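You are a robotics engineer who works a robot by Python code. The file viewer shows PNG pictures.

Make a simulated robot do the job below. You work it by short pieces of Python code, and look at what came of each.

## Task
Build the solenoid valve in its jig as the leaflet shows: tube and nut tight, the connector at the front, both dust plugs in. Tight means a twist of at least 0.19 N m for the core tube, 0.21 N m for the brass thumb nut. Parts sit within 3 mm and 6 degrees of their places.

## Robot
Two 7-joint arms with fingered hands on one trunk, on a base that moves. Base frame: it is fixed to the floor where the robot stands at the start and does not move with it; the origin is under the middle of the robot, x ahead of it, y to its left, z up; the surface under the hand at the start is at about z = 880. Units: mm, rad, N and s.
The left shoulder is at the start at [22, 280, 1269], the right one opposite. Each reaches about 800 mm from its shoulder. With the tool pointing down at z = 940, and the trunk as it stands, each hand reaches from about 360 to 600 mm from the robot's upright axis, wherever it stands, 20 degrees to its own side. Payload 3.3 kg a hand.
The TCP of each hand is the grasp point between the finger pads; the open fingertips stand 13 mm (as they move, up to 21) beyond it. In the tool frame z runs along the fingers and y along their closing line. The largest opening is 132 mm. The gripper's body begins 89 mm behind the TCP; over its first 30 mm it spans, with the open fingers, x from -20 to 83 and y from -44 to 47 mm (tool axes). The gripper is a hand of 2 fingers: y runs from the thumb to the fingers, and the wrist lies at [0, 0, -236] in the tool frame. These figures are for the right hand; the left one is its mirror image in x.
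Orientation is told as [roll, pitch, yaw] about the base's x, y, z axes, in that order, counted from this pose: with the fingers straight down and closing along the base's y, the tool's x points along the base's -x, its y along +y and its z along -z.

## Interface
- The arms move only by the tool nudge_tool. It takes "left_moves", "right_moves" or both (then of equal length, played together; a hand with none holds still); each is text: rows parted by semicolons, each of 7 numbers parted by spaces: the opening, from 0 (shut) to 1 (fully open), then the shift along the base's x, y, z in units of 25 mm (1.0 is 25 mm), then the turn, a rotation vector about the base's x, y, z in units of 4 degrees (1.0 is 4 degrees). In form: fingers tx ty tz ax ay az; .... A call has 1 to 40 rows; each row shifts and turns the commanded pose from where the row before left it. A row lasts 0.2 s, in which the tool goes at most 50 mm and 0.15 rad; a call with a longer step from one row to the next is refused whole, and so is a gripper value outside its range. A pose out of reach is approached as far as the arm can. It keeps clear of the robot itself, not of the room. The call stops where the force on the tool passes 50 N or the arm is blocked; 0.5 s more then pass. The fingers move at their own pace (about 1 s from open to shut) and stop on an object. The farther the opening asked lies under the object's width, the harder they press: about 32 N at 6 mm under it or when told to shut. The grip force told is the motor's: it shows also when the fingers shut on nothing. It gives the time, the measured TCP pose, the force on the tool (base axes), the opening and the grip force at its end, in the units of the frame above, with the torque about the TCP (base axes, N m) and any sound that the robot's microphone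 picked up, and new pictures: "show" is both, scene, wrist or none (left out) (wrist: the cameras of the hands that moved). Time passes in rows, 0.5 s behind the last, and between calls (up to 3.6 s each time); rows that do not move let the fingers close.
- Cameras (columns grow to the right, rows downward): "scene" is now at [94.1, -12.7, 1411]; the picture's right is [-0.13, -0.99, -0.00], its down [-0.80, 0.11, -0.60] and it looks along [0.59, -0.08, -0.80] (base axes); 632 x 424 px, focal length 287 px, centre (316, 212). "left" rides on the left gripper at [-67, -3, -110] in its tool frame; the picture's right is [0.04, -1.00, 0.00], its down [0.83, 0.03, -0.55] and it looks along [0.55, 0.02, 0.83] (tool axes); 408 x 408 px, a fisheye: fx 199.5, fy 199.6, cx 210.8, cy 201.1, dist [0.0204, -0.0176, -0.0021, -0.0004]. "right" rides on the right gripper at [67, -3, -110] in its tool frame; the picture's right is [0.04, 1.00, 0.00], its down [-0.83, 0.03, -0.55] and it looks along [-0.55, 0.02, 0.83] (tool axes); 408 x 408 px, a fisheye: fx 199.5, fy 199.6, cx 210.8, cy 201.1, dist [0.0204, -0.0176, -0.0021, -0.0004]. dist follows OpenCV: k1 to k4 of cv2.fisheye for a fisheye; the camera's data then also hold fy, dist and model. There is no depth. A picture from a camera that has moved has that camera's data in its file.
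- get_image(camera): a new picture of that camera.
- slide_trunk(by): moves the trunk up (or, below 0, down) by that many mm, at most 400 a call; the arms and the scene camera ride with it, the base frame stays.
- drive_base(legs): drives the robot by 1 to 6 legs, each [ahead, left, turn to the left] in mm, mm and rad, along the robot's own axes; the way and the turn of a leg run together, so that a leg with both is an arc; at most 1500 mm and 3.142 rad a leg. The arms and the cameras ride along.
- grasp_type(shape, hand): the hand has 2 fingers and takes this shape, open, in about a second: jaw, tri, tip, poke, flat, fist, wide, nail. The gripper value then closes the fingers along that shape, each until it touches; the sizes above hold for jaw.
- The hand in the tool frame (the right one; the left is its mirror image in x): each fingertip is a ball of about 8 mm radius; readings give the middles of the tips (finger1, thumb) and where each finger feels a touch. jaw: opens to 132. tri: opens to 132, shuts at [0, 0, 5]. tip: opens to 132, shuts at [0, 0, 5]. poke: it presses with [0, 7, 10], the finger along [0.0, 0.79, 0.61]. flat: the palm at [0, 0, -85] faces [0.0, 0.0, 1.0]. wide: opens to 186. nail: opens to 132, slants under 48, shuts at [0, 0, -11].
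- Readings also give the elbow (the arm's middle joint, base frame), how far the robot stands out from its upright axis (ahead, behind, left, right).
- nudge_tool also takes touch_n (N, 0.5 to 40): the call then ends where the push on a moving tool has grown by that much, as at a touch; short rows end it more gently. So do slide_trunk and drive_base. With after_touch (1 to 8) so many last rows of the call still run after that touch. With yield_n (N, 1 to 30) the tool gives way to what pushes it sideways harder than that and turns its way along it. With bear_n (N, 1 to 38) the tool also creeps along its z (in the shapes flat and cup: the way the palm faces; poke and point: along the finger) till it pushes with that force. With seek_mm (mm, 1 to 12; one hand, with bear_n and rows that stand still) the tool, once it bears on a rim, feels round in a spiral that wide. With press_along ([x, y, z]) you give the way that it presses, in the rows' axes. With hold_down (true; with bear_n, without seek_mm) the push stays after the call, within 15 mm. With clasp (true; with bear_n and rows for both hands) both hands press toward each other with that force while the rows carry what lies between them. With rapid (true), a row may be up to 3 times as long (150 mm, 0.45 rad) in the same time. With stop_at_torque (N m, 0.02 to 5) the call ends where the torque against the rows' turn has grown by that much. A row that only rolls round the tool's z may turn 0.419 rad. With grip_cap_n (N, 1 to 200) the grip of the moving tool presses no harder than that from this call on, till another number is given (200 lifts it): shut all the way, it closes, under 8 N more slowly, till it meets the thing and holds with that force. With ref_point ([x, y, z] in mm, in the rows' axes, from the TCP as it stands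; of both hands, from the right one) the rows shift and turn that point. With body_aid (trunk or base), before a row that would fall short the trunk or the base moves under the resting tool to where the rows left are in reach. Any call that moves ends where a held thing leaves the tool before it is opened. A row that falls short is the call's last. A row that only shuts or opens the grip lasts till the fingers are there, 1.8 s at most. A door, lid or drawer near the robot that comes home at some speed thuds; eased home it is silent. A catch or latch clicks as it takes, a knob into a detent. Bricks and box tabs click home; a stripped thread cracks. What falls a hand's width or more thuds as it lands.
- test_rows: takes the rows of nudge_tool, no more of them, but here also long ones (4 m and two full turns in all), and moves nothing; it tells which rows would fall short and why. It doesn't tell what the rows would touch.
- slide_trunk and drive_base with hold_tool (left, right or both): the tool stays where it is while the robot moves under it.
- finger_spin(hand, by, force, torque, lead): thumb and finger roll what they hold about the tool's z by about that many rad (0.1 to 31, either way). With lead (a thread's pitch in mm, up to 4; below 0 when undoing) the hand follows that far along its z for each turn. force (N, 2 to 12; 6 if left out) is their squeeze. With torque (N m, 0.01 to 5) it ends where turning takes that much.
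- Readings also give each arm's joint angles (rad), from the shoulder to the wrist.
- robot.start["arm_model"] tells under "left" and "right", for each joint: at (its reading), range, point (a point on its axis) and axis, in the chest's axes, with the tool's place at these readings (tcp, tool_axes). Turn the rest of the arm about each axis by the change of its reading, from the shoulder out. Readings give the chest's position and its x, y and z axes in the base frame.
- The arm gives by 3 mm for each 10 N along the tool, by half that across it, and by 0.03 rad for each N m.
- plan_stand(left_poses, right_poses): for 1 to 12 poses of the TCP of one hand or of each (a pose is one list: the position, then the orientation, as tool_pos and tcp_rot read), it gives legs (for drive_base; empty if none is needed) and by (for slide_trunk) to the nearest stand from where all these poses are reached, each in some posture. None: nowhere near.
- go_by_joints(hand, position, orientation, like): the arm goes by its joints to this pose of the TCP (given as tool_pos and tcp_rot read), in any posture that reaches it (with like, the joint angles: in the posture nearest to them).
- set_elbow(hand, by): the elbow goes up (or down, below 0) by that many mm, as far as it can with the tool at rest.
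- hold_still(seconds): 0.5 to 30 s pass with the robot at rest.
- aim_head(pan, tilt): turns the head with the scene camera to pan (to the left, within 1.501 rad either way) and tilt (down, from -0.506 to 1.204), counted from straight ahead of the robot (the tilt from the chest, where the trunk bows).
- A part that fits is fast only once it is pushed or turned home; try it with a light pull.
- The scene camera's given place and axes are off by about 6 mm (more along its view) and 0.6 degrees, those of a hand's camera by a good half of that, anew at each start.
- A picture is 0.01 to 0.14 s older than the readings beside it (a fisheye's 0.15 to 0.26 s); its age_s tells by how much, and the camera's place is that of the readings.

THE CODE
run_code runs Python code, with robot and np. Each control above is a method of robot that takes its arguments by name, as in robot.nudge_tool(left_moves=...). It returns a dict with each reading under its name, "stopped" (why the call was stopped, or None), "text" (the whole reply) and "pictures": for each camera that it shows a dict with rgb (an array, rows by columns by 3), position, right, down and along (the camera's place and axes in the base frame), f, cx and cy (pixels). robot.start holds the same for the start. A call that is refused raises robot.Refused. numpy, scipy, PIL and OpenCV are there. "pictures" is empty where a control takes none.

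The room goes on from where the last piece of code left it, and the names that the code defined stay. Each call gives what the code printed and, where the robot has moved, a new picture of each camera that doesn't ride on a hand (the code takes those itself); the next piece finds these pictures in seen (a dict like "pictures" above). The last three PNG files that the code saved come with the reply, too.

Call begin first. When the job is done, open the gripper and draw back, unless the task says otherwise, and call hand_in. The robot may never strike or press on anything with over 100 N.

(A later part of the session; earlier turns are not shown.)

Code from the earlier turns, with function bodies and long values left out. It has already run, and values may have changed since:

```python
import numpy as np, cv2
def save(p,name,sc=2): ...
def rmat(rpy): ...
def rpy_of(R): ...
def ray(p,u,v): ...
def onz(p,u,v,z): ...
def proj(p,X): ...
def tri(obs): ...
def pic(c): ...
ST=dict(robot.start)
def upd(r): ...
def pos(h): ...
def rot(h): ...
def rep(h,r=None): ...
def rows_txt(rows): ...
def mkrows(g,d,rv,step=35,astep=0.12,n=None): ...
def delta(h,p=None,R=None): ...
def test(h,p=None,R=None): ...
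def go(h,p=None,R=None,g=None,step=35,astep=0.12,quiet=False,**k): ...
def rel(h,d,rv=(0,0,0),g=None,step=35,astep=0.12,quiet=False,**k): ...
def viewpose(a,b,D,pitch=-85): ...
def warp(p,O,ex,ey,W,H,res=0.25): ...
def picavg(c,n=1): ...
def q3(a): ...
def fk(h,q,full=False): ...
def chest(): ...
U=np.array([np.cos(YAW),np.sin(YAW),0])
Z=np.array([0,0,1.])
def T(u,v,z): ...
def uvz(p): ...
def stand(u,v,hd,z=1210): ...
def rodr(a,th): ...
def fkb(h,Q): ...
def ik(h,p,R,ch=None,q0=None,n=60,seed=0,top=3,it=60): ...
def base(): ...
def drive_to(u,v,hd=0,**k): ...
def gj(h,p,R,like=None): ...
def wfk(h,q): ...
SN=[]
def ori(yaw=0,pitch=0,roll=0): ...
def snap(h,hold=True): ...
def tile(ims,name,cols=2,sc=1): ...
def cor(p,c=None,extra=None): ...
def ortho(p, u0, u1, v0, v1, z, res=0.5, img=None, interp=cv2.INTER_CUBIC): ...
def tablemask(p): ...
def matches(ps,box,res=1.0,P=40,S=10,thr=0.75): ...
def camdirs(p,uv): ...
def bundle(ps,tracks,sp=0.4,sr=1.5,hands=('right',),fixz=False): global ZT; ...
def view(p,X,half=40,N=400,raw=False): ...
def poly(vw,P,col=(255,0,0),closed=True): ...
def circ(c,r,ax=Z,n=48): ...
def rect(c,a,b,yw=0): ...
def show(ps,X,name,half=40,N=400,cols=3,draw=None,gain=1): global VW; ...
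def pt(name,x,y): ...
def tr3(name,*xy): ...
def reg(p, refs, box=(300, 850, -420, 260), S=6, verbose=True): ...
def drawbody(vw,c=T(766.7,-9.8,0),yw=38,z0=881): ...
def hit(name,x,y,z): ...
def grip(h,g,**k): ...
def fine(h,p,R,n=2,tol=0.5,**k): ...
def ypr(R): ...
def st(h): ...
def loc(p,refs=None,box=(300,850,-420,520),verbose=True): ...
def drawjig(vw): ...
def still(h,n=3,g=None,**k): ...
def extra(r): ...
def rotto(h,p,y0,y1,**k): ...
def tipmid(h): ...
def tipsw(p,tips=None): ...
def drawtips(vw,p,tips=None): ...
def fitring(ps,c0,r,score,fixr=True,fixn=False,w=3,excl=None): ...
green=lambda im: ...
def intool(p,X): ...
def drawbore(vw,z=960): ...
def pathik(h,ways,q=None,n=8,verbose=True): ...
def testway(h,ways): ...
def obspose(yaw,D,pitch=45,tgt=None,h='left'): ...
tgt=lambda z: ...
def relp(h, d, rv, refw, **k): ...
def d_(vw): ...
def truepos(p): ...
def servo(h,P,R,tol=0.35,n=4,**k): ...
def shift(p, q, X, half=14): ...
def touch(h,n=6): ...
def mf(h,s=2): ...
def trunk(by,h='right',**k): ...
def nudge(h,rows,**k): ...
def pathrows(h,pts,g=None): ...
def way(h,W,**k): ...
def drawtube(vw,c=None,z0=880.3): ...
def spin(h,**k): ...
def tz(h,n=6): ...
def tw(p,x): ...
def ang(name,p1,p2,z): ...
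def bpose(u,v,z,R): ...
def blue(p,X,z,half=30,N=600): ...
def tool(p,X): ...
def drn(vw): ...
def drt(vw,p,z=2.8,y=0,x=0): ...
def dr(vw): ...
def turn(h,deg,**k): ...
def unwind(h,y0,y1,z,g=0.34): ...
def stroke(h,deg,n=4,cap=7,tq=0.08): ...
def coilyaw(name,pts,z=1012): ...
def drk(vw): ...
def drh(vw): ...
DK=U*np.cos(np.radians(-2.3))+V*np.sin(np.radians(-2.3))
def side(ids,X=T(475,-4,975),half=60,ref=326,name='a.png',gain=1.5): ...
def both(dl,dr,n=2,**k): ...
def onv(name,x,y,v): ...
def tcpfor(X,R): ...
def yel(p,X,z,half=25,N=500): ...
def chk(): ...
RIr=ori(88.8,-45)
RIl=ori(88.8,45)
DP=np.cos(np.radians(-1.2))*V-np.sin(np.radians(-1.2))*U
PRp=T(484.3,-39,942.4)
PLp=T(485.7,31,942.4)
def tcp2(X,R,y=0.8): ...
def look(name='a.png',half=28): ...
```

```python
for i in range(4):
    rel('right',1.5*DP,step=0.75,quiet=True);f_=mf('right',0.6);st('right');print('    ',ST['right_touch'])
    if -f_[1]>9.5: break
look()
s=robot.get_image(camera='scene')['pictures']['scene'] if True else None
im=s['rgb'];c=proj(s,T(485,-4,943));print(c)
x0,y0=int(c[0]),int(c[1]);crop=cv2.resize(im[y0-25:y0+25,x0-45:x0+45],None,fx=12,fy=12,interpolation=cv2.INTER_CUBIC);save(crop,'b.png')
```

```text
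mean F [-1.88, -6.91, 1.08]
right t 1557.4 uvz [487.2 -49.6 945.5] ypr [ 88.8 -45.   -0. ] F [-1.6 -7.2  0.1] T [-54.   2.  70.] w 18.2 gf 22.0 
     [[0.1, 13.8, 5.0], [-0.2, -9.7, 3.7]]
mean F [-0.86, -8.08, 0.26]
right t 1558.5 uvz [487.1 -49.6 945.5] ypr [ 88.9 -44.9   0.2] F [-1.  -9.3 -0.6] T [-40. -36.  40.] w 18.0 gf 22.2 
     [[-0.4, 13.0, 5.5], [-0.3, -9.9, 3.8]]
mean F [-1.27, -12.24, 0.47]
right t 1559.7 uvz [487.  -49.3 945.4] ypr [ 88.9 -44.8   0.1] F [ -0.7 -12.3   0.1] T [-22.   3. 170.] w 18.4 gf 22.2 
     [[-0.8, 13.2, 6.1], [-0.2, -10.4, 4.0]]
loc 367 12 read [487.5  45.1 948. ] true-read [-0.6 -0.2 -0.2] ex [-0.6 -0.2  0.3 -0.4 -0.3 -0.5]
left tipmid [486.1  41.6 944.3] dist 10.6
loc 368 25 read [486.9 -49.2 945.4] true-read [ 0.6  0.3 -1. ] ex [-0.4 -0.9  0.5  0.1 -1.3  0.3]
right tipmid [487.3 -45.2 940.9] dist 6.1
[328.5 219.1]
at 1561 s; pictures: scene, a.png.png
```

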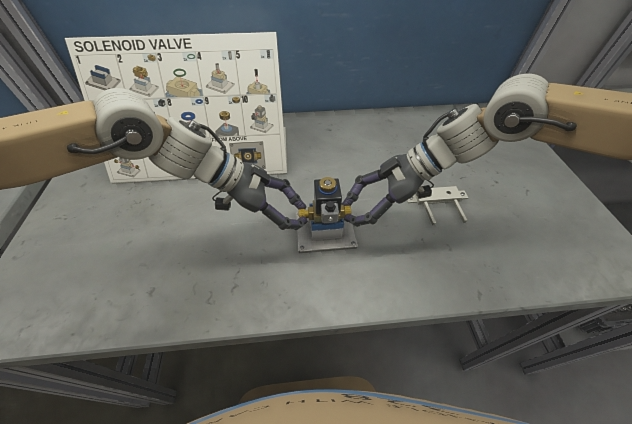

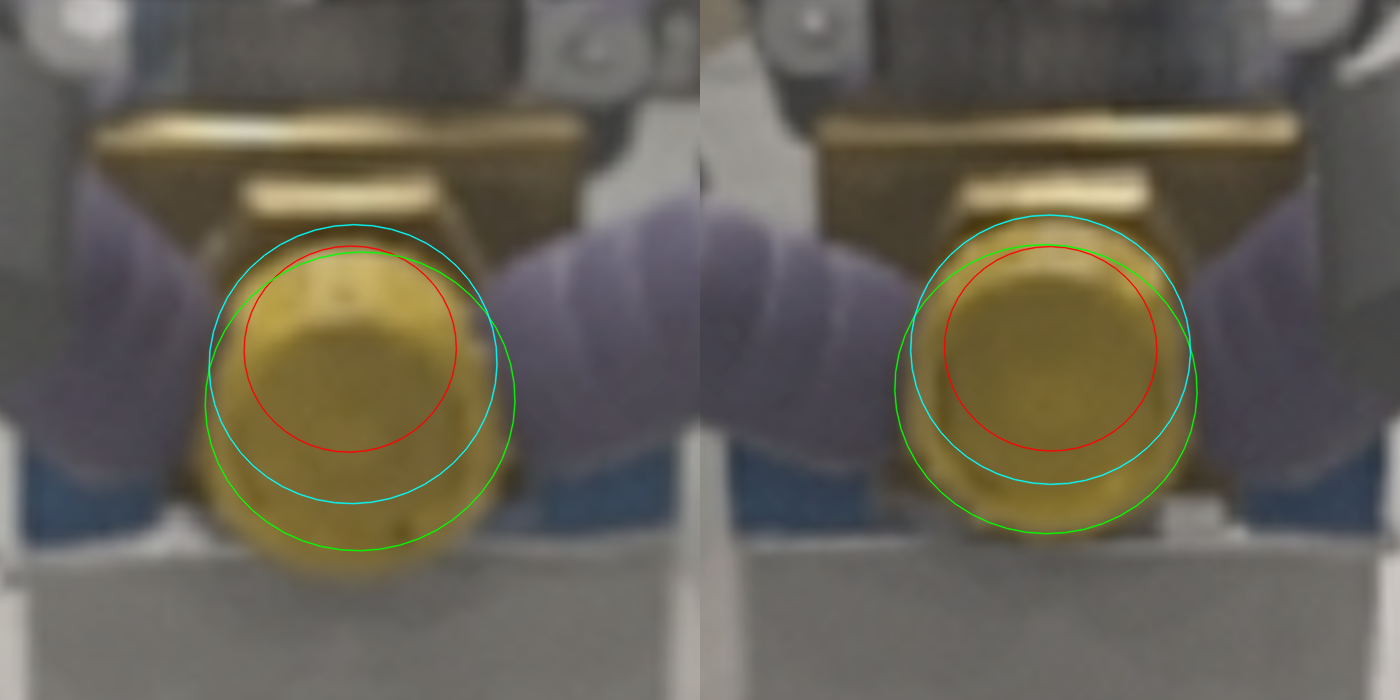

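```python
for i in range(5):
    rel('right',-1.3*DP,quiet=True);f_=mf('right',0.5)
    if -f_[1]<2.5: break
grip('right',0.36);still('right',2)
rel('right',-35*DP+10*Z,step=6,quiet=True);st('right')
a=loc(snap('right'))
Ro=ori(15,-45);W=[(T(440,-110,990),ori(70,-45)),(T(400,-50,975),ori(35,-45)),(T(395,20,950),Ro)]
testway('right',W);pathik('right',W)
show([a],PRp,'a.png',half=30,N=600,gain=1.3)
```

```text
mean F [-1.25, -9.24, 1.52]
mean F [-0.65, -6.45, -0.4]
mean F [0.76, -4.65, 1.26]
mean F [-1.02, -2.66, 1.33]
mean F [-0.81, 0.38, 1.66]
right w 46.9 gf 0.0 tips [[0.1, 32.5, 4.3], [0.0, -32.0, 4.7]] F [-0.1, 0.3, 0.2] None
right t 1568.6 uvz [484.  -84.3 954.8] ypr [ 88.9 -45.2  -0.1] F [ 0.2 -0.   1.1] T [-19.  -7.  30.] w 46.9 gf 0.1 
loc 369 14 read [484.2 -84.7 954.9] true-read [-0.2  1.   0.6] ex [ 0.1  0.7  0.9 -1.   0.9 -0.8]
right hand would fall short: row 7, 8 (row 7: the arm would meet the robot's body; short by 16.0 mm and 0.07 rad; another posture of the arm reaches the last pose; with body_aid the robot looks for a place from which the rows are in reach)
right fingertips at the last pose, as now bent (base frame): [[386.0, -83.0, 947.0], [380.0, -146.0, 947.0]]
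  worst (0, 0.42) q [1.46, 1.1, -1.61, 2.1, -0.71, 0.08, -0.26] elbow [ 230.  -460.7 1232. ]
  worst (9.4, 0.0) q [1.68, 0.56, -1.97, 2.51, -0.96, -0.98, 1.09] elbow [ 335.4 -348.  1266. ]
  worst (20.3, 0.0) q [1.88, -0.4, -2.19, 2.27, -1.47, -0.75, 2.62] elbow [ 330.1  -78.3 1312. ]
at 1569 s; pictures: scene, a.png.png
```

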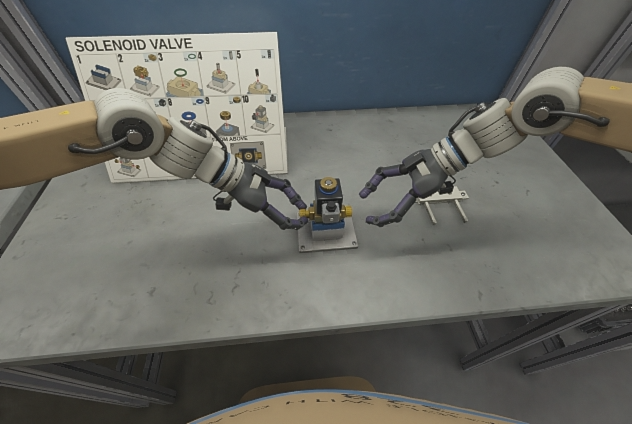

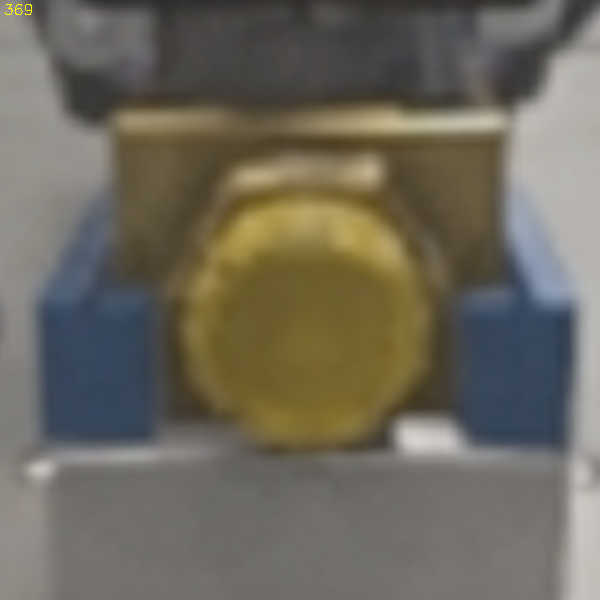

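```python
def lookL(name='a.png',half=28,keep=[]):
    p=loc(snap('left'));vw=view(p,PLp,half,700);vw['rgb']=(255*(vw['rgb']/255.)**(1/1.3)).astype(np.uint8)
    c=np.mean(tipsw(p),0)+p['dT'];dist=(c-PLp)@DP;print('tipmid',uvz(c),'dist',round(dist,1))
    poly(vw,circ(PLp+DP*(dist+5.2),11.15,DP),(0,255,0));poly(vw,circ(PLp+DP*(dist-5.5),11.15,DP),(0,255,255));keep.append(vw);tile(keep[-2:],name,min(2,len(keep)))
mf('left',0.6);lookL()
rel('left',1.6*Z-0.3*DP,quiet=True);st('left');mf('left',0.6);touch('left',3)
lookL()
way('right',[(T(440,-110,1000),ori(60,-30)),(T(405,-60,1000),ori(25,-10))],step=20)
testway('right',[(T(405,10,985),ori(15,-10))])
```

```text
mean F [-0.4, 1.21, 0.44]
loc 370 12 read [487.4  45.3 948. ] true-read [-0.6 -0.3 -0.1] ex [-0.5 -0.1  0.3 -0.5 -0.4 -0.6]
tipmid [486.   41.7 944.4] dist 10.7
left t 1570.6 uvz [487.4  45.3 948.1] ypr [88.7 45.1  0.3] F [-0.3  1.4 -0.2] T [ 3. -9. 10.] w 18.5 gf 11.7 
mean F [-0.92, 1.25, -0.97]
t 1572.1 touch [[-1.1, 10.8, 4.77], [-1.23, -9.8, 4.93]] n 3 w 18.5 tips [[0.2, 16.1, 5.9], [-0.7, -15.9, 3.1]]
loc 371 10 read [487.8  45.  947.2] true-read [-0.7  0.4  0.1] ex [-0.5  0.  -0.3 -0.2 -1.2 -0.2]
tipmid [486.2  42.7 944. ] dist 11.7
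right t 1576.0 uvz [ 405.   -60.2 1001.1] ypr [ 25.2 -10.   -0.2] F [ 0.1 -0.2  0.3] T [19.  7.  0.] w 46.9 gf 0.1 
every row is in reach
right fingertips at the last pose, as now bent (base frame): [[389.0, -94.0, 979.0], [384.0, -158.0, 979.0]]
at 1576 s; pictures: scene, a.png.png
```

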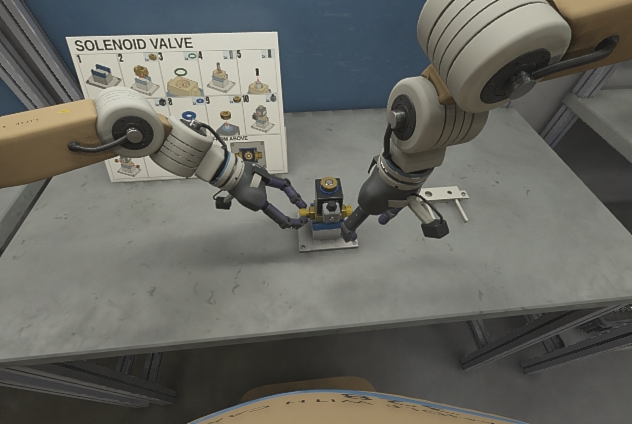

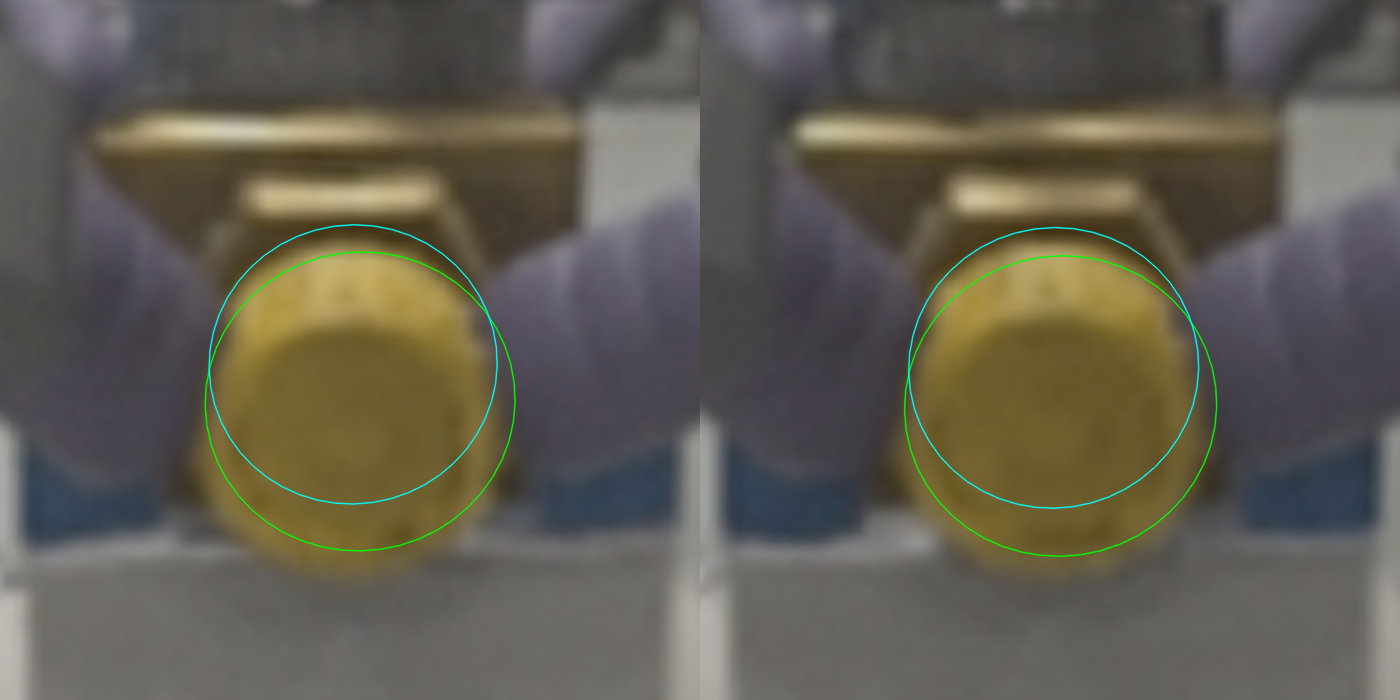

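```python
go('right',T(403,18,975),ori(8,-18),step=15,touch_n=3,quiet=True);st('right')
a=loc(snap('right'))
def drp(vw):
    for s,P_ in ((1,PLp),(-1,PRp)):
        poly(vw,[P_,P_+s*25*DP],(255,0,0),False)
        for d_ in (0,10.7): poly(vw,circ(P_+s*d_*DP,11.15,DP),(0,255,0))
show([a],T(485,-4,943),'a.png',half=75,N=1000,gain=1.3)
show([a],T(485,40,943),'b.png',half=30,N=600,gain=1.3,draw=drp)
```

```text
right t 1579.8 uvz [402.6  18.9 974.1] ypr [  7.8 -17.9   0. ] F [ 0.2 -0.8  0.5] T [ 29. -22.  20.] w 46.9 gf 0.1 
loc 372 16 read [402.5  19.2 974. ] true-read [1.3 0.4 0. ] ex [ 0.2  0.7  1.  -1.7  0.1 -0.5]
at 1580 s; pictures: scene, a.png.png, b.png.png
```

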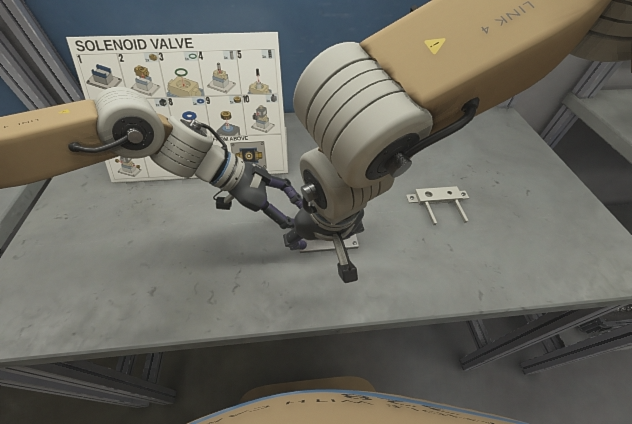

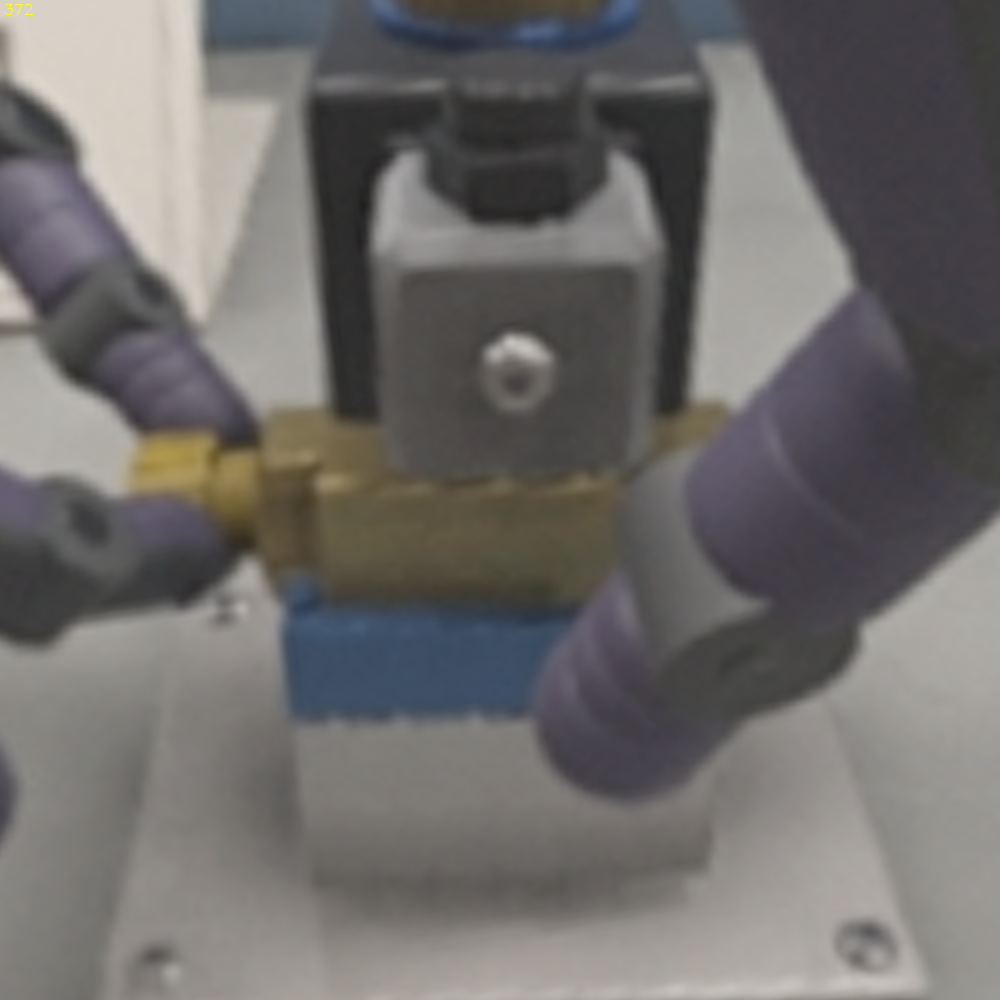

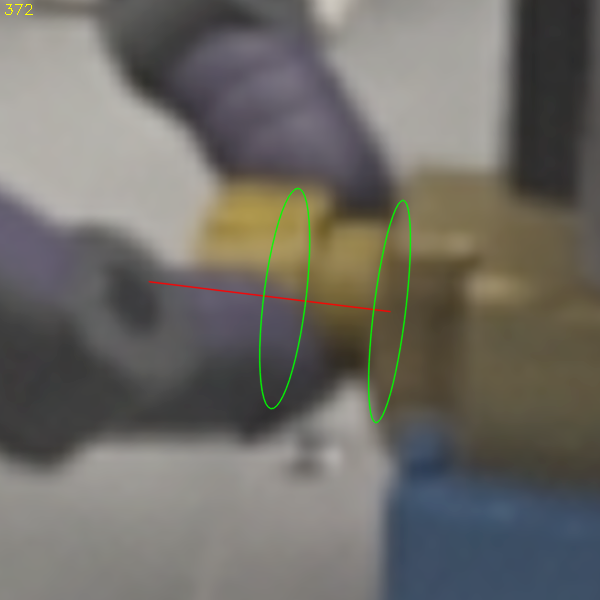

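```python
still('left',3,g=0,grip_cap_n=20);touch('left',3)
rel('left',0.8*Z-1.0*DP,quiet=True);f_=mf('left',0.6);st('left')
for i in range(3):
    rel('left',-1.3*DP,step=0.7,quiet=True);f_=mf('left',0.6);st('left');print('    ',ST['left_touch'])
    if f_[1]>7.5: break
lookL()
a=snap('right');a['ex']=SN[372]['ex'];show([372,a],T(485,40,943),'b.png',half=30,N=600,gain=1.3,draw=drp)
```

```text
t 1582.5 touch [[-1.13, 11.17, 4.93], [-1.13, -10.3, 5.07]] n 3 w 18.2 tips [[-0.3, 16.1, 4.4], [-0.2, -15.0, 4.6]]
mean F [-0.89, 2.63, -1.12]
left t 1583.5 uvz [487.5  45.2 950.4] ypr [89.  45.1  0.2] F [-1.5  3.2 -0.8] T [32.  1. 20.] w 18.2 gf 20.2 
mean F [-0.79, 3.12, -1.26]
left t 1584.7 uvz [488.4  43.6 949.5] ypr [88.8 45.   0. ] F [-1.6  3.8 -0.8] T [ 60. -21. -40.] w 18.2 gf 20.5 
     [[-1.1, 10.8, 4.3], [-1.7, -9.8, 4.8]]
mean F [-0.48, 3.83, -0.75]
left t 1585.7 uvz [486.6  43.3 949.8] ypr [88.8 45.   0. ] F [-0.8  4.  -0.4] T [ 51. -24. -30.] w 18.2 gf 19.9 
     [[-1.0, 11.3, 4.6], [-1.2, -9.9, 5.3]]
mean F [-0.69, 5.66, -1.14]
left t 1586.8 uvz [486.8  41.6 949.3] ypr [88.8 45.1  0.3] F [ 0.3  4.2 -1.2] T [ 48. -15. -60.] w 18.3 gf 20.4 
     [[0.2, 11.1, 5.8], [-0.6, -9.2, 5.5]]
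loc 373 14 read [486.8  41.6 949.4] true-read [-1.4 -0.2  0.4] ex [-1.1  0.3  0.2 -1.2 -1.6 -0.8]
tipmid [483.4  38.2 946.8] dist 7.2
at 1588 s; pictures: scene, a.png.png, b.png.png
```

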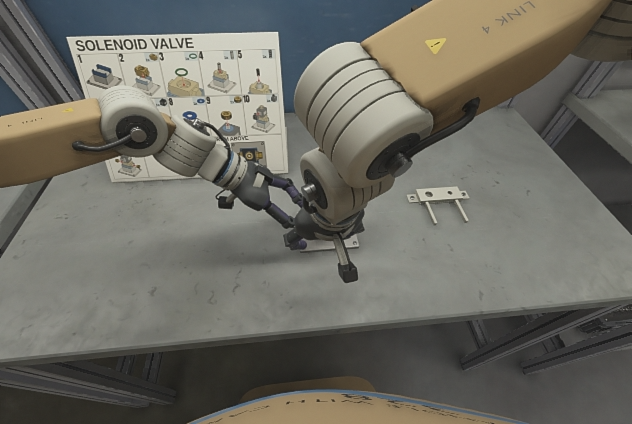

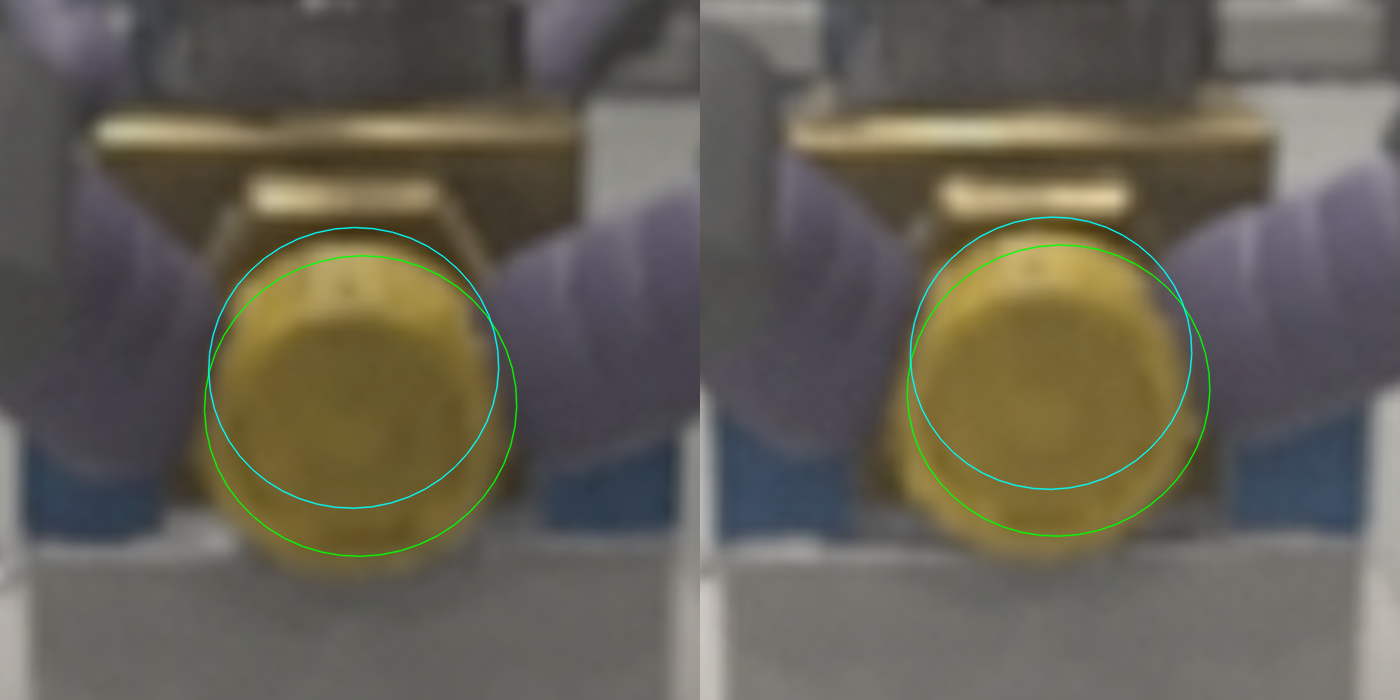

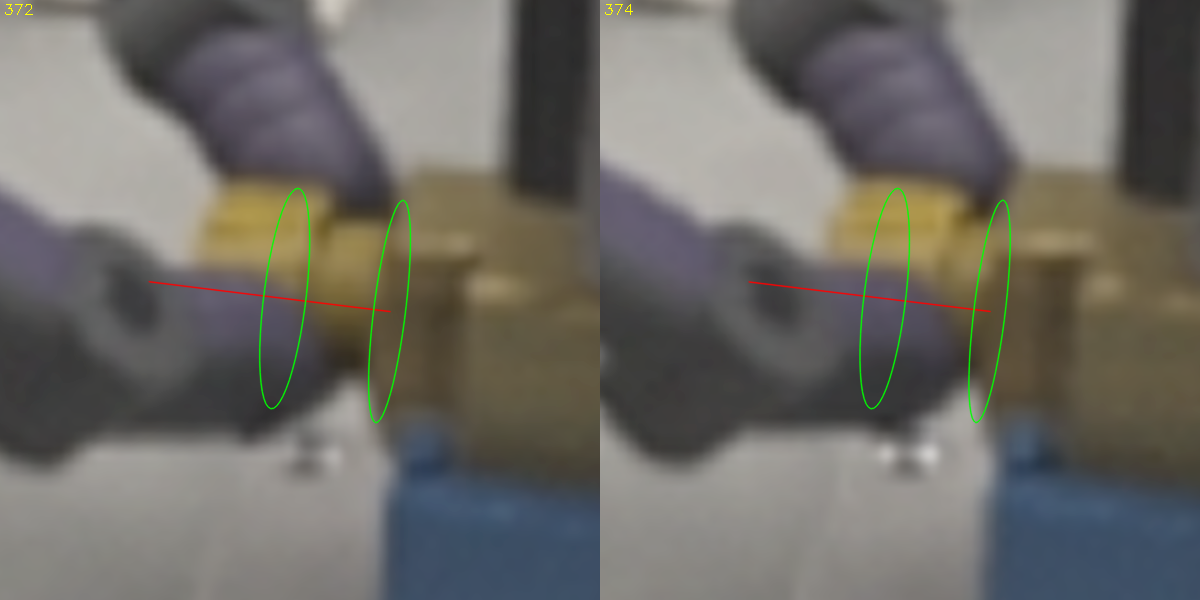

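```python
for i in range(4):
    rel('left',-1.3*DP-0.2*Z,step=0.7,quiet=True);f_=mf('left',0.6);st('left')
    if f_[1]>9: break
a=snap('right');a['ex']=SN[372]['ex']
for i in range(5):
    rel('left',1.3*DP,quiet=True);f_=mf('left',0.5)
    if f_[1]<2.5: break
grip('left',0.36);still('left',2)
rel('left',35*DP+5*Z,step=6,quiet=True);st('left')
c=snap('right');c['ex']=SN[372]['ex'];show([a,c],T(485,40,943),'b.png',half=30,N=600,gain=1.3,draw=drp)
b=loc(snap('left'));show([b],PLp,'a.png',half=30,N=600,gain=1.3)
```

```text
mean F [-2.31, 7.96, -0.63]
left t 1589.1 uvz [486.7  41.2 949.4] ypr [88.8 44.9  0.2] F [-2.4  8.2  0.5] T [ 54.  -2. -90.] w 18.4 gf 19.7 
mean F [-3.47, 10.24, 1.85]
left t 1590.1 uvz [486.8  41.1 949.2] ypr [88.8 45.   0.4] F [-3.5 10.2  1.7] T [  69.   14. -110.] w 18.5 gf 20.1 
mean F [-2.98, 9.21, -0.52]
mean F [-2.75, 6.79, 1.25]
mean F [-1.18, 4.26, 0.81]
mean F [-2.44, 3.07, -0.03]
mean F [-1.44, -1.72, -1.16]
left w 48.1 gf 0.0 tips [[0.1, 31.8, 5.1], [0.0, -32.0, 4.4]] F [-0.3, -0.2, 0.3] None
left t 1598.2 uvz [489.   79.7 953.7] ypr [88.8 45.3  0.1] F [ 0.1 -0.7 -0.9] T [-18. -38.  30.] w 48.1 gf 0.1 
loc 377 16 read [488.8  79.4 953.4] true-read [-0.   0.2  0.1] ex [ 0.1  0.1 -0.2 -0.2 -1.3  1.5]
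at 1599 s; pictures: scene, b.png.png, a.png.png
```

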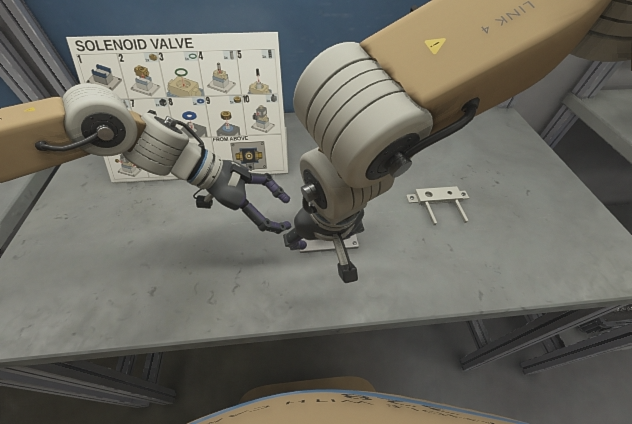

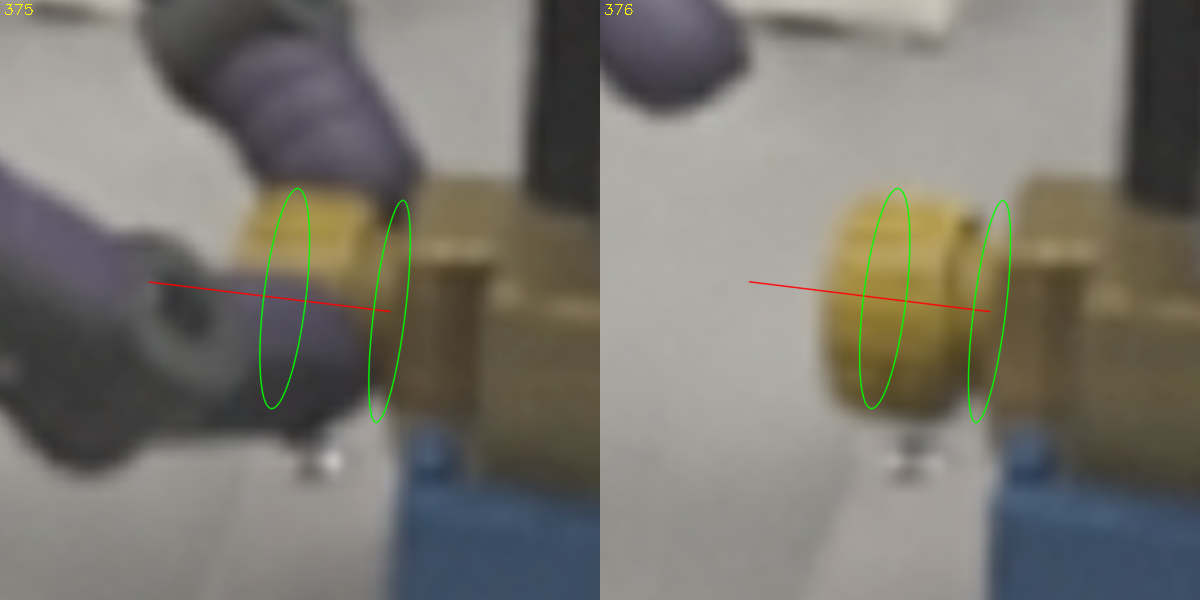

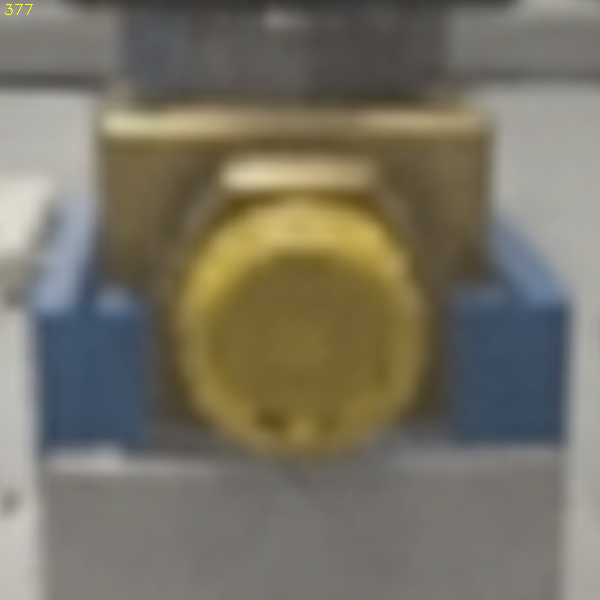

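```python
way('right',[(T(403,-60,1000),ori(25,-10)),(T(440,-110,1000),ori(60,-30)),(T(484,-100,965),RIr)],step=20)
grip('right',0,grip_cap_n=30);grip('left',0,grip_cap_n=30)
def tcp3(X,R): return X-R@np.array([0,-0.3,4.6])
go('right',tcp3(PRp-30*DP,RIr),RIr,step=8,quiet=True,touch_n=3);go('left',tcp3(PLp+31*DP,RIl),RIl,step=8,quiet=True,touch_n=3)
st('right');st('left')
look(half=35)
```

```text
right t 1603.8 uvz [ 483.8 -101.4  965.5] ypr [ 89.2 -45.1  -0.2] F [-0.5 -0.2 -0.3] T [ 22.  -3. -20.] w 46.9 gf 0.0 
right w 0.4 gf 29.6 tips [[0.3, 8.7, 4.9], [0.6, -4.2, 5.0]] F [0.2, 0.1, 0.6] None
left w 0.0 gf 30.2 tips [[0.0, 5.7, 4.5], [0.2, -3.7, 3.0]] F [-0.4, -1.3, 0.5] None
right t 1612.3 uvz [484.6 -70.7 944.8] ypr [ 89.  -44.6  -0.1] F [-0.1 -0.1  0.3] T [  7. -19.  10.] w 0.4 gf 30.5 
left t 1612.3 uvz [486.   64.5 944.8] ypr [88.9 45.2  0. ] F [0.8 0.7 0.8] T [ 3. -9.  0.] w 0.0 gf 30.1 
loc 378 16 read [486.1  64.4 945. ] true-read [-0.8  1.1 -0. ] ex [-0.7 -0.2 -1.  -0.1 -0.9 -0.1]
left tipmid [483.4  63.9 942.4] dist 32.8
loc 379 18 read [484.6 -70.7 944.8] true-read [ 1.3 -0.5 -1. ] ex [-1.1 -0.8 -0.2  2.2 -1.7  0.7]
right tipmid [484.7 -69.  940.5] dist 30.0
at 1613 s; pictures: scene, a.png.png
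```

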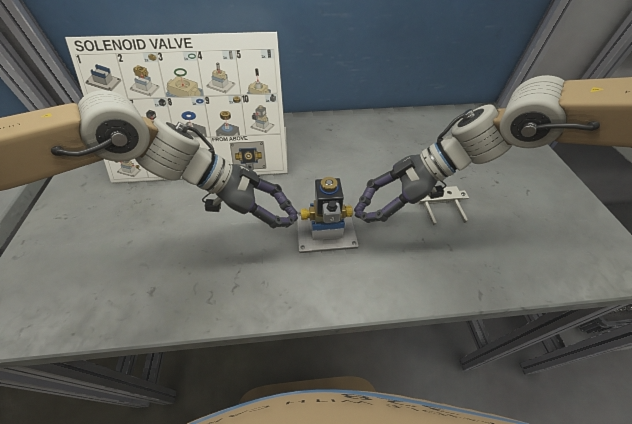

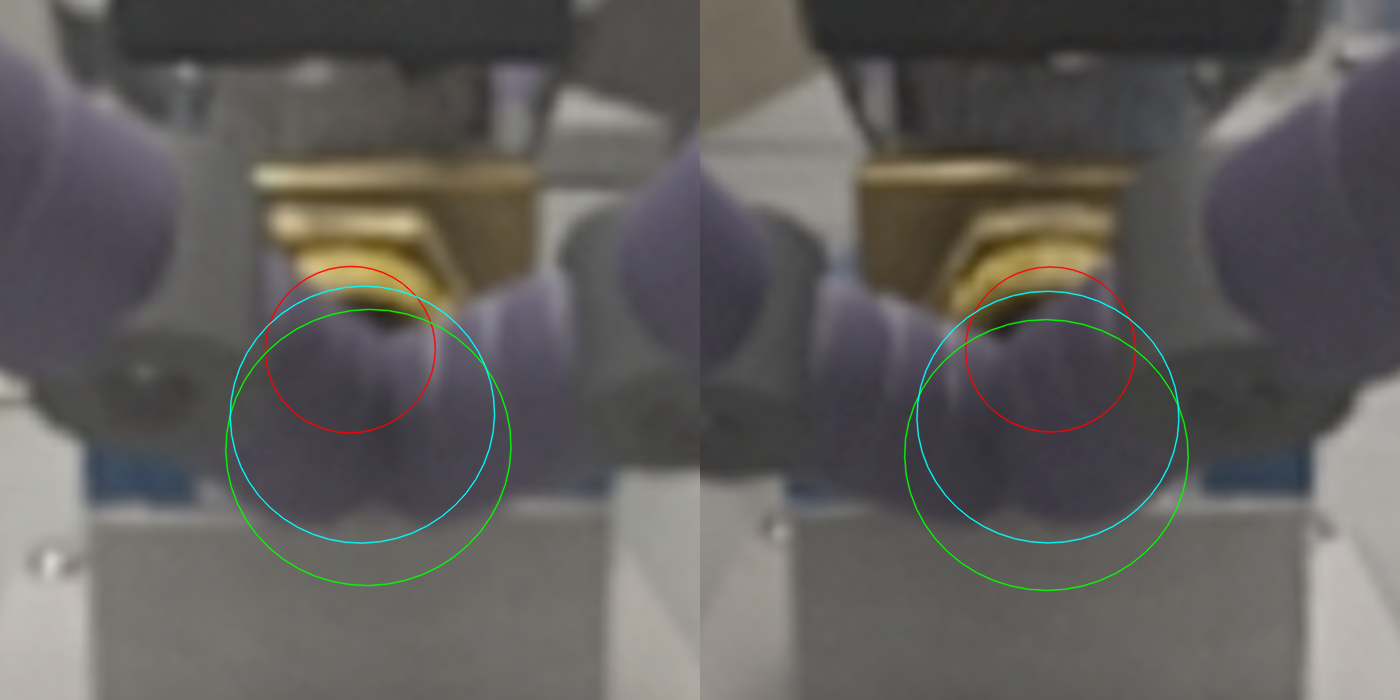

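```python
rel('left',1.7*U-3*DP,quiet=True);rel('right',3.3*U+3*DP,quiet=True)
rel('right',14*DP,step=1,touch_n=2.5,quiet=True);st('right')
rel('left',-14*DP,step=1,touch_n=2.5,quiet=True);st('left')
DK_=DK;DK=DP
for i in range(14):
    fr=-uvz(ST['right_mean force'])[1] if i else 0;fl=uvz(ST['left_mean force'])[1] if i else 0
    if min(fr,fl)>16: break
    r=both(-(1.2 if fl<fr+2.5 else 0.2)*DP,(1.2 if fr<fl+2.5 else 0.2)*DP)
    if r['stopped']: break
look(half=35)
```

```text
!! stopped in row 4 (right hand): the force on the tool changed by as much as was asked; the commanded pose now lies on the row's line, as far along as the tool got
right t 1615.7 uvz [487.2 -65.7 945.3] ypr [ 89.  -44.6  -0.1] F [ 0.1 -0.4  0.5] T [  0.   0. -30.] w 0.4 gf 29.7 stopped in row 4 (right hand): the force on the tool changed by as much as was asked; the commanded pose now lies on the row's line, as far along as the tool got
!! stopped in row 7 (left hand): the force on the tool changed by as much as was asked; the commanded pose now lies on the row's line, as far along as the tool got
left t 1617.5 uvz [488.7  59.2 945.3] ypr [88.9 45.2  0.1] F [-0.1  0.6  1.3] T [-23.  34. -10.] w 0.0 gf 29.6 stopped in row 7 (left hand): the force on the tool changed by as much as was asked; the commanded pose now lies on the row's line, as far along as the tool got
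R [487.4 -65.9 945.8] [-0.1 -2.6 -0.1] L [488.9  59.  944.8] [0.1 3.1 0.2] gap 124.9  []
R [487.  -65.6 946. ] [ 0.7 -4.5  0.1] L [487.2  59.2 945.5] [-0.4  5.5 -0. ] gap 124.8  []
R [486.3 -64.6 945.9] [ 0.3 -7.1  0.7] L [487.4  58.8 945.1] [-1.   7.6 -0.1] gap 123.4  []
R [486.3 -64.4 946. ] [-0.  -9.8  1.5] L [487.7  57.7 943.8] [-1.2 10.4  0.1] gap 122.1  []
R [486.3 -64.2 946.1] [ -0.1 -12.4   1.9] L [487.7  57.4 943.4] [-0.9 13.   0.3] gap 121.6  []
R [486.3 -64.1 946. ] [ -0.7 -13.6   1.9] L [487.2  54.3 944.9] [-0.7 12.2  1.6] gap 118.4  []
R [486.4 -64.  946. ] [ -1.6 -16.4   2.7] L [487.3  54.3 944.9] [-2.1 14.1  2.6] gap 118.3  []
R [485.9 -64.7 945.3] [  0.2 -19.3   2.8] L [487.4  54.2 944.9] [-2.5 17.9  4. ] gap 118.9  []
loc 380 13 read [487.4  54.2 944.9] true-read [-0.4  0.1  0.2] ex [-0.2  0.1 -0.1 -0.2 -1.5  1.6]
left tipmid [484.9  51.8 942.7] dist 20.8
loc 381 20 read [485.9 -64.7 945.3] true-read [ 0.2 -0.3 -0.4] ex [-0.1 -0.4 -0.2  0.6 -0.5  0.4]
right tipmid [483.8 -62.8 942.2] dist 23.8
at 1628 s; pictures: scene, a.png.png
```

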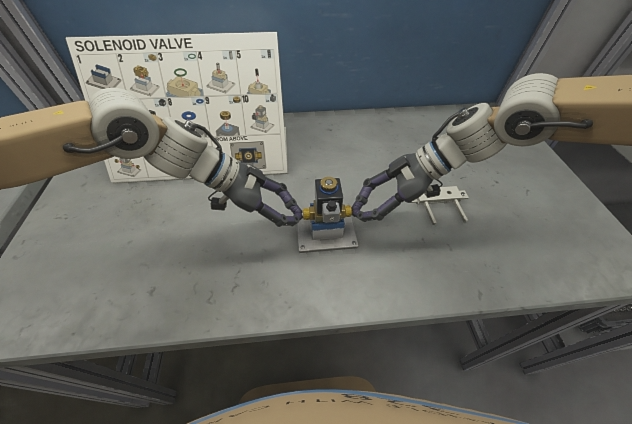

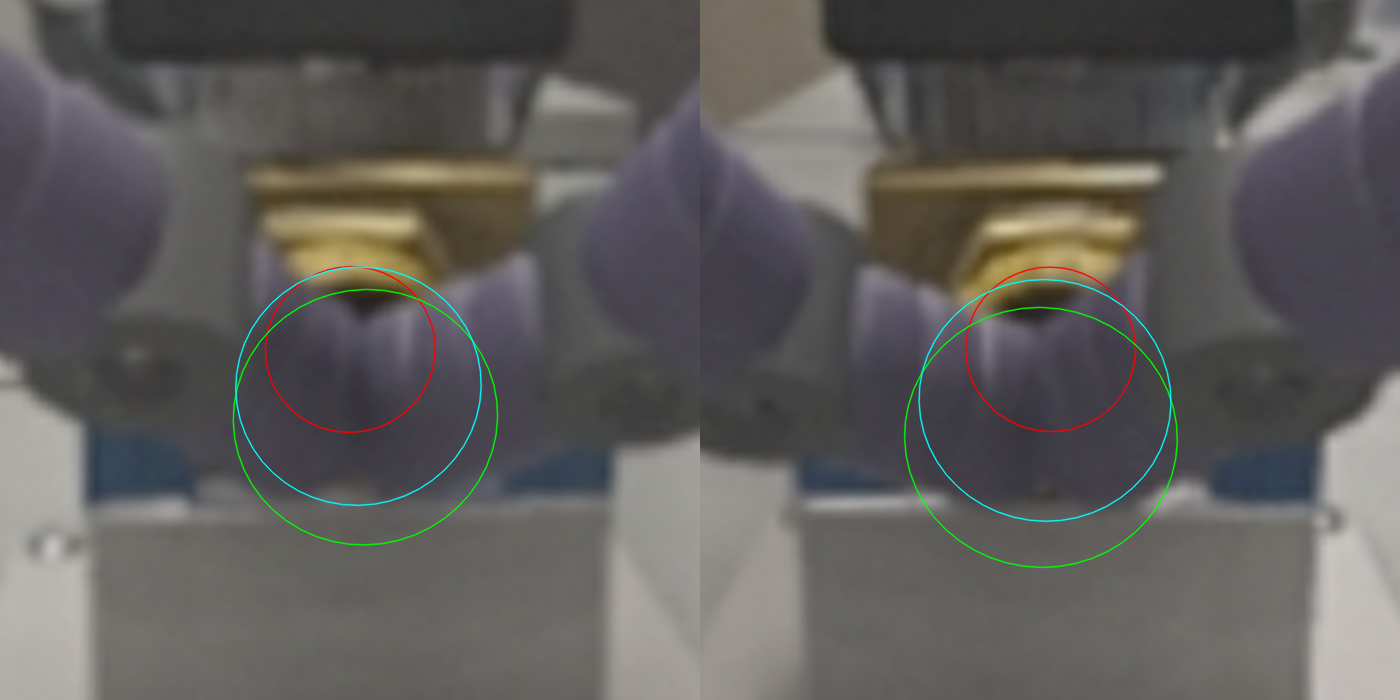

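```python
for i in range(5):
    fr=-uvz(ST['right_mean force'])[1] if i else 19;fl=uvz(ST['left_mean force'])[1] if i else 18
    if min(fr,fl)>24: break
    r=both(-(1.2 if fl<fr+2.5 else 0.2)*DP,(1.2 if fr<fl+2.5 else 0.2)*DP)
    if r['stopped']: break
print('ease')
for i in range(4): both(2.8*DP,-2.8*DP,n=3)
both(30*DP+10*Z,-30*DP+10*Z,n=5)
grip('right',0.6);grip('left',0.6)
way('left',[(T(484,130,985),RIl)],step=15)
way('right',[(T(440,-110,1000),ori(60,-30)),(T(403,-60,1000),ori(25,-10)),(T(405,-35,985),ori(3,-12))],step=20,g=0.9)
a=loc(snap('right'))
go('right',T(405,28,985),ori(3,-12),step=15,quiet=True,touch_n=3);c=loc(snap('right'))
vs=[view(c,PLp+5*DP,25,600),view(a,PRp-5*DP,25,600)]
tile(vs,'b.png',2)
show([c,a],T(485,-4,960),'a.png',half=75,N=700,gain=1.3)
```

```text
R [485.8 -64.6 945.2] [ -0.2 -23.1   3.6] L [487.4  54.2 944.8] [-2.1 20.5  3.9] gap 118.8  []
R [485.9 -64.7 945.2] [ -0.2 -24.    3.5] L [487.4  54.2 944.8] [-2.4 22.3  4.4] gap 118.9  []
R [486.1 -64.7 945.3] [ -1.7 -25.3   2. ] L [487.4  54.1 944.8] [-2.5 24.7  4.5] gap 118.8  []
ease
R [486.  -64.7 945.2] [ -1.6 -19.1   2.3] L [487.4  54.2 944.8] [-2.2 17.5  3. ] gap 118.9  []
R [486.  -64.8 945.2] [ -0.4 -14.2   2. ] L [487.4  54.3 944.8] [-1.8 13.   2.5] gap 119.1  []
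R [486.2 -64.8 945.2] [-1.1 -6.5  1.4] L [487.3  54.5 944.7] [0.6 4.9 0.8] gap 119.3  []
R [487.7 -65.3 945.1] [-0.   0.3 -0.1] L [488.2  55.8 945. ] [-0.3  0.1  0. ] gap 121.0  []
R [486.1 -96.5 954.5] [-0.3  0.   0.1] L [489.   86.8 955.1] [-0.3 -0.1  0.3] gap 183.3  []
right w 78.5 gf 0.2 tips [[-0.1, 47.1, 6.2], [-0.1, -48.3, 5.2]] F [-0.5, -0.9, -0.6] None
left w 77.8 gf 0.1 tips [[-0.3, 47.1, 5.0], [0.2, -47.3, 4.8]] F [0.2, 1.2, 0.5] None
left t 1641.3 uvz [483.9 129.8 984.3] ypr [88.9 45.1  0.1] F [-1.6  0.4 -0.4] T [32.  1. 10.] w 77.9 gf 0.0 
right t 1646.6 uvz [403.3 -35.4 984.3] ypr [  2.9 -11.9   0.1] F [-0.7  0.6 -0.4] T [22. 29. 20.] w 118.6 gf 0.2 
loc 382 28 read [403.3 -35.5 984.2] true-read [0.2 0.8 0.2] ex [ 0.7  0.2  0.1 -1.2  0.2 -0.2]
loc 383 31 read [406.2  27.6 983.6] true-read [ 0.3 -0.2 -0.1] ex [-0.2 -0.1  0.2 -1.7 -0.1  0.2]
at 1651 s; pictures: scene, b.png.png, a.png.png
```

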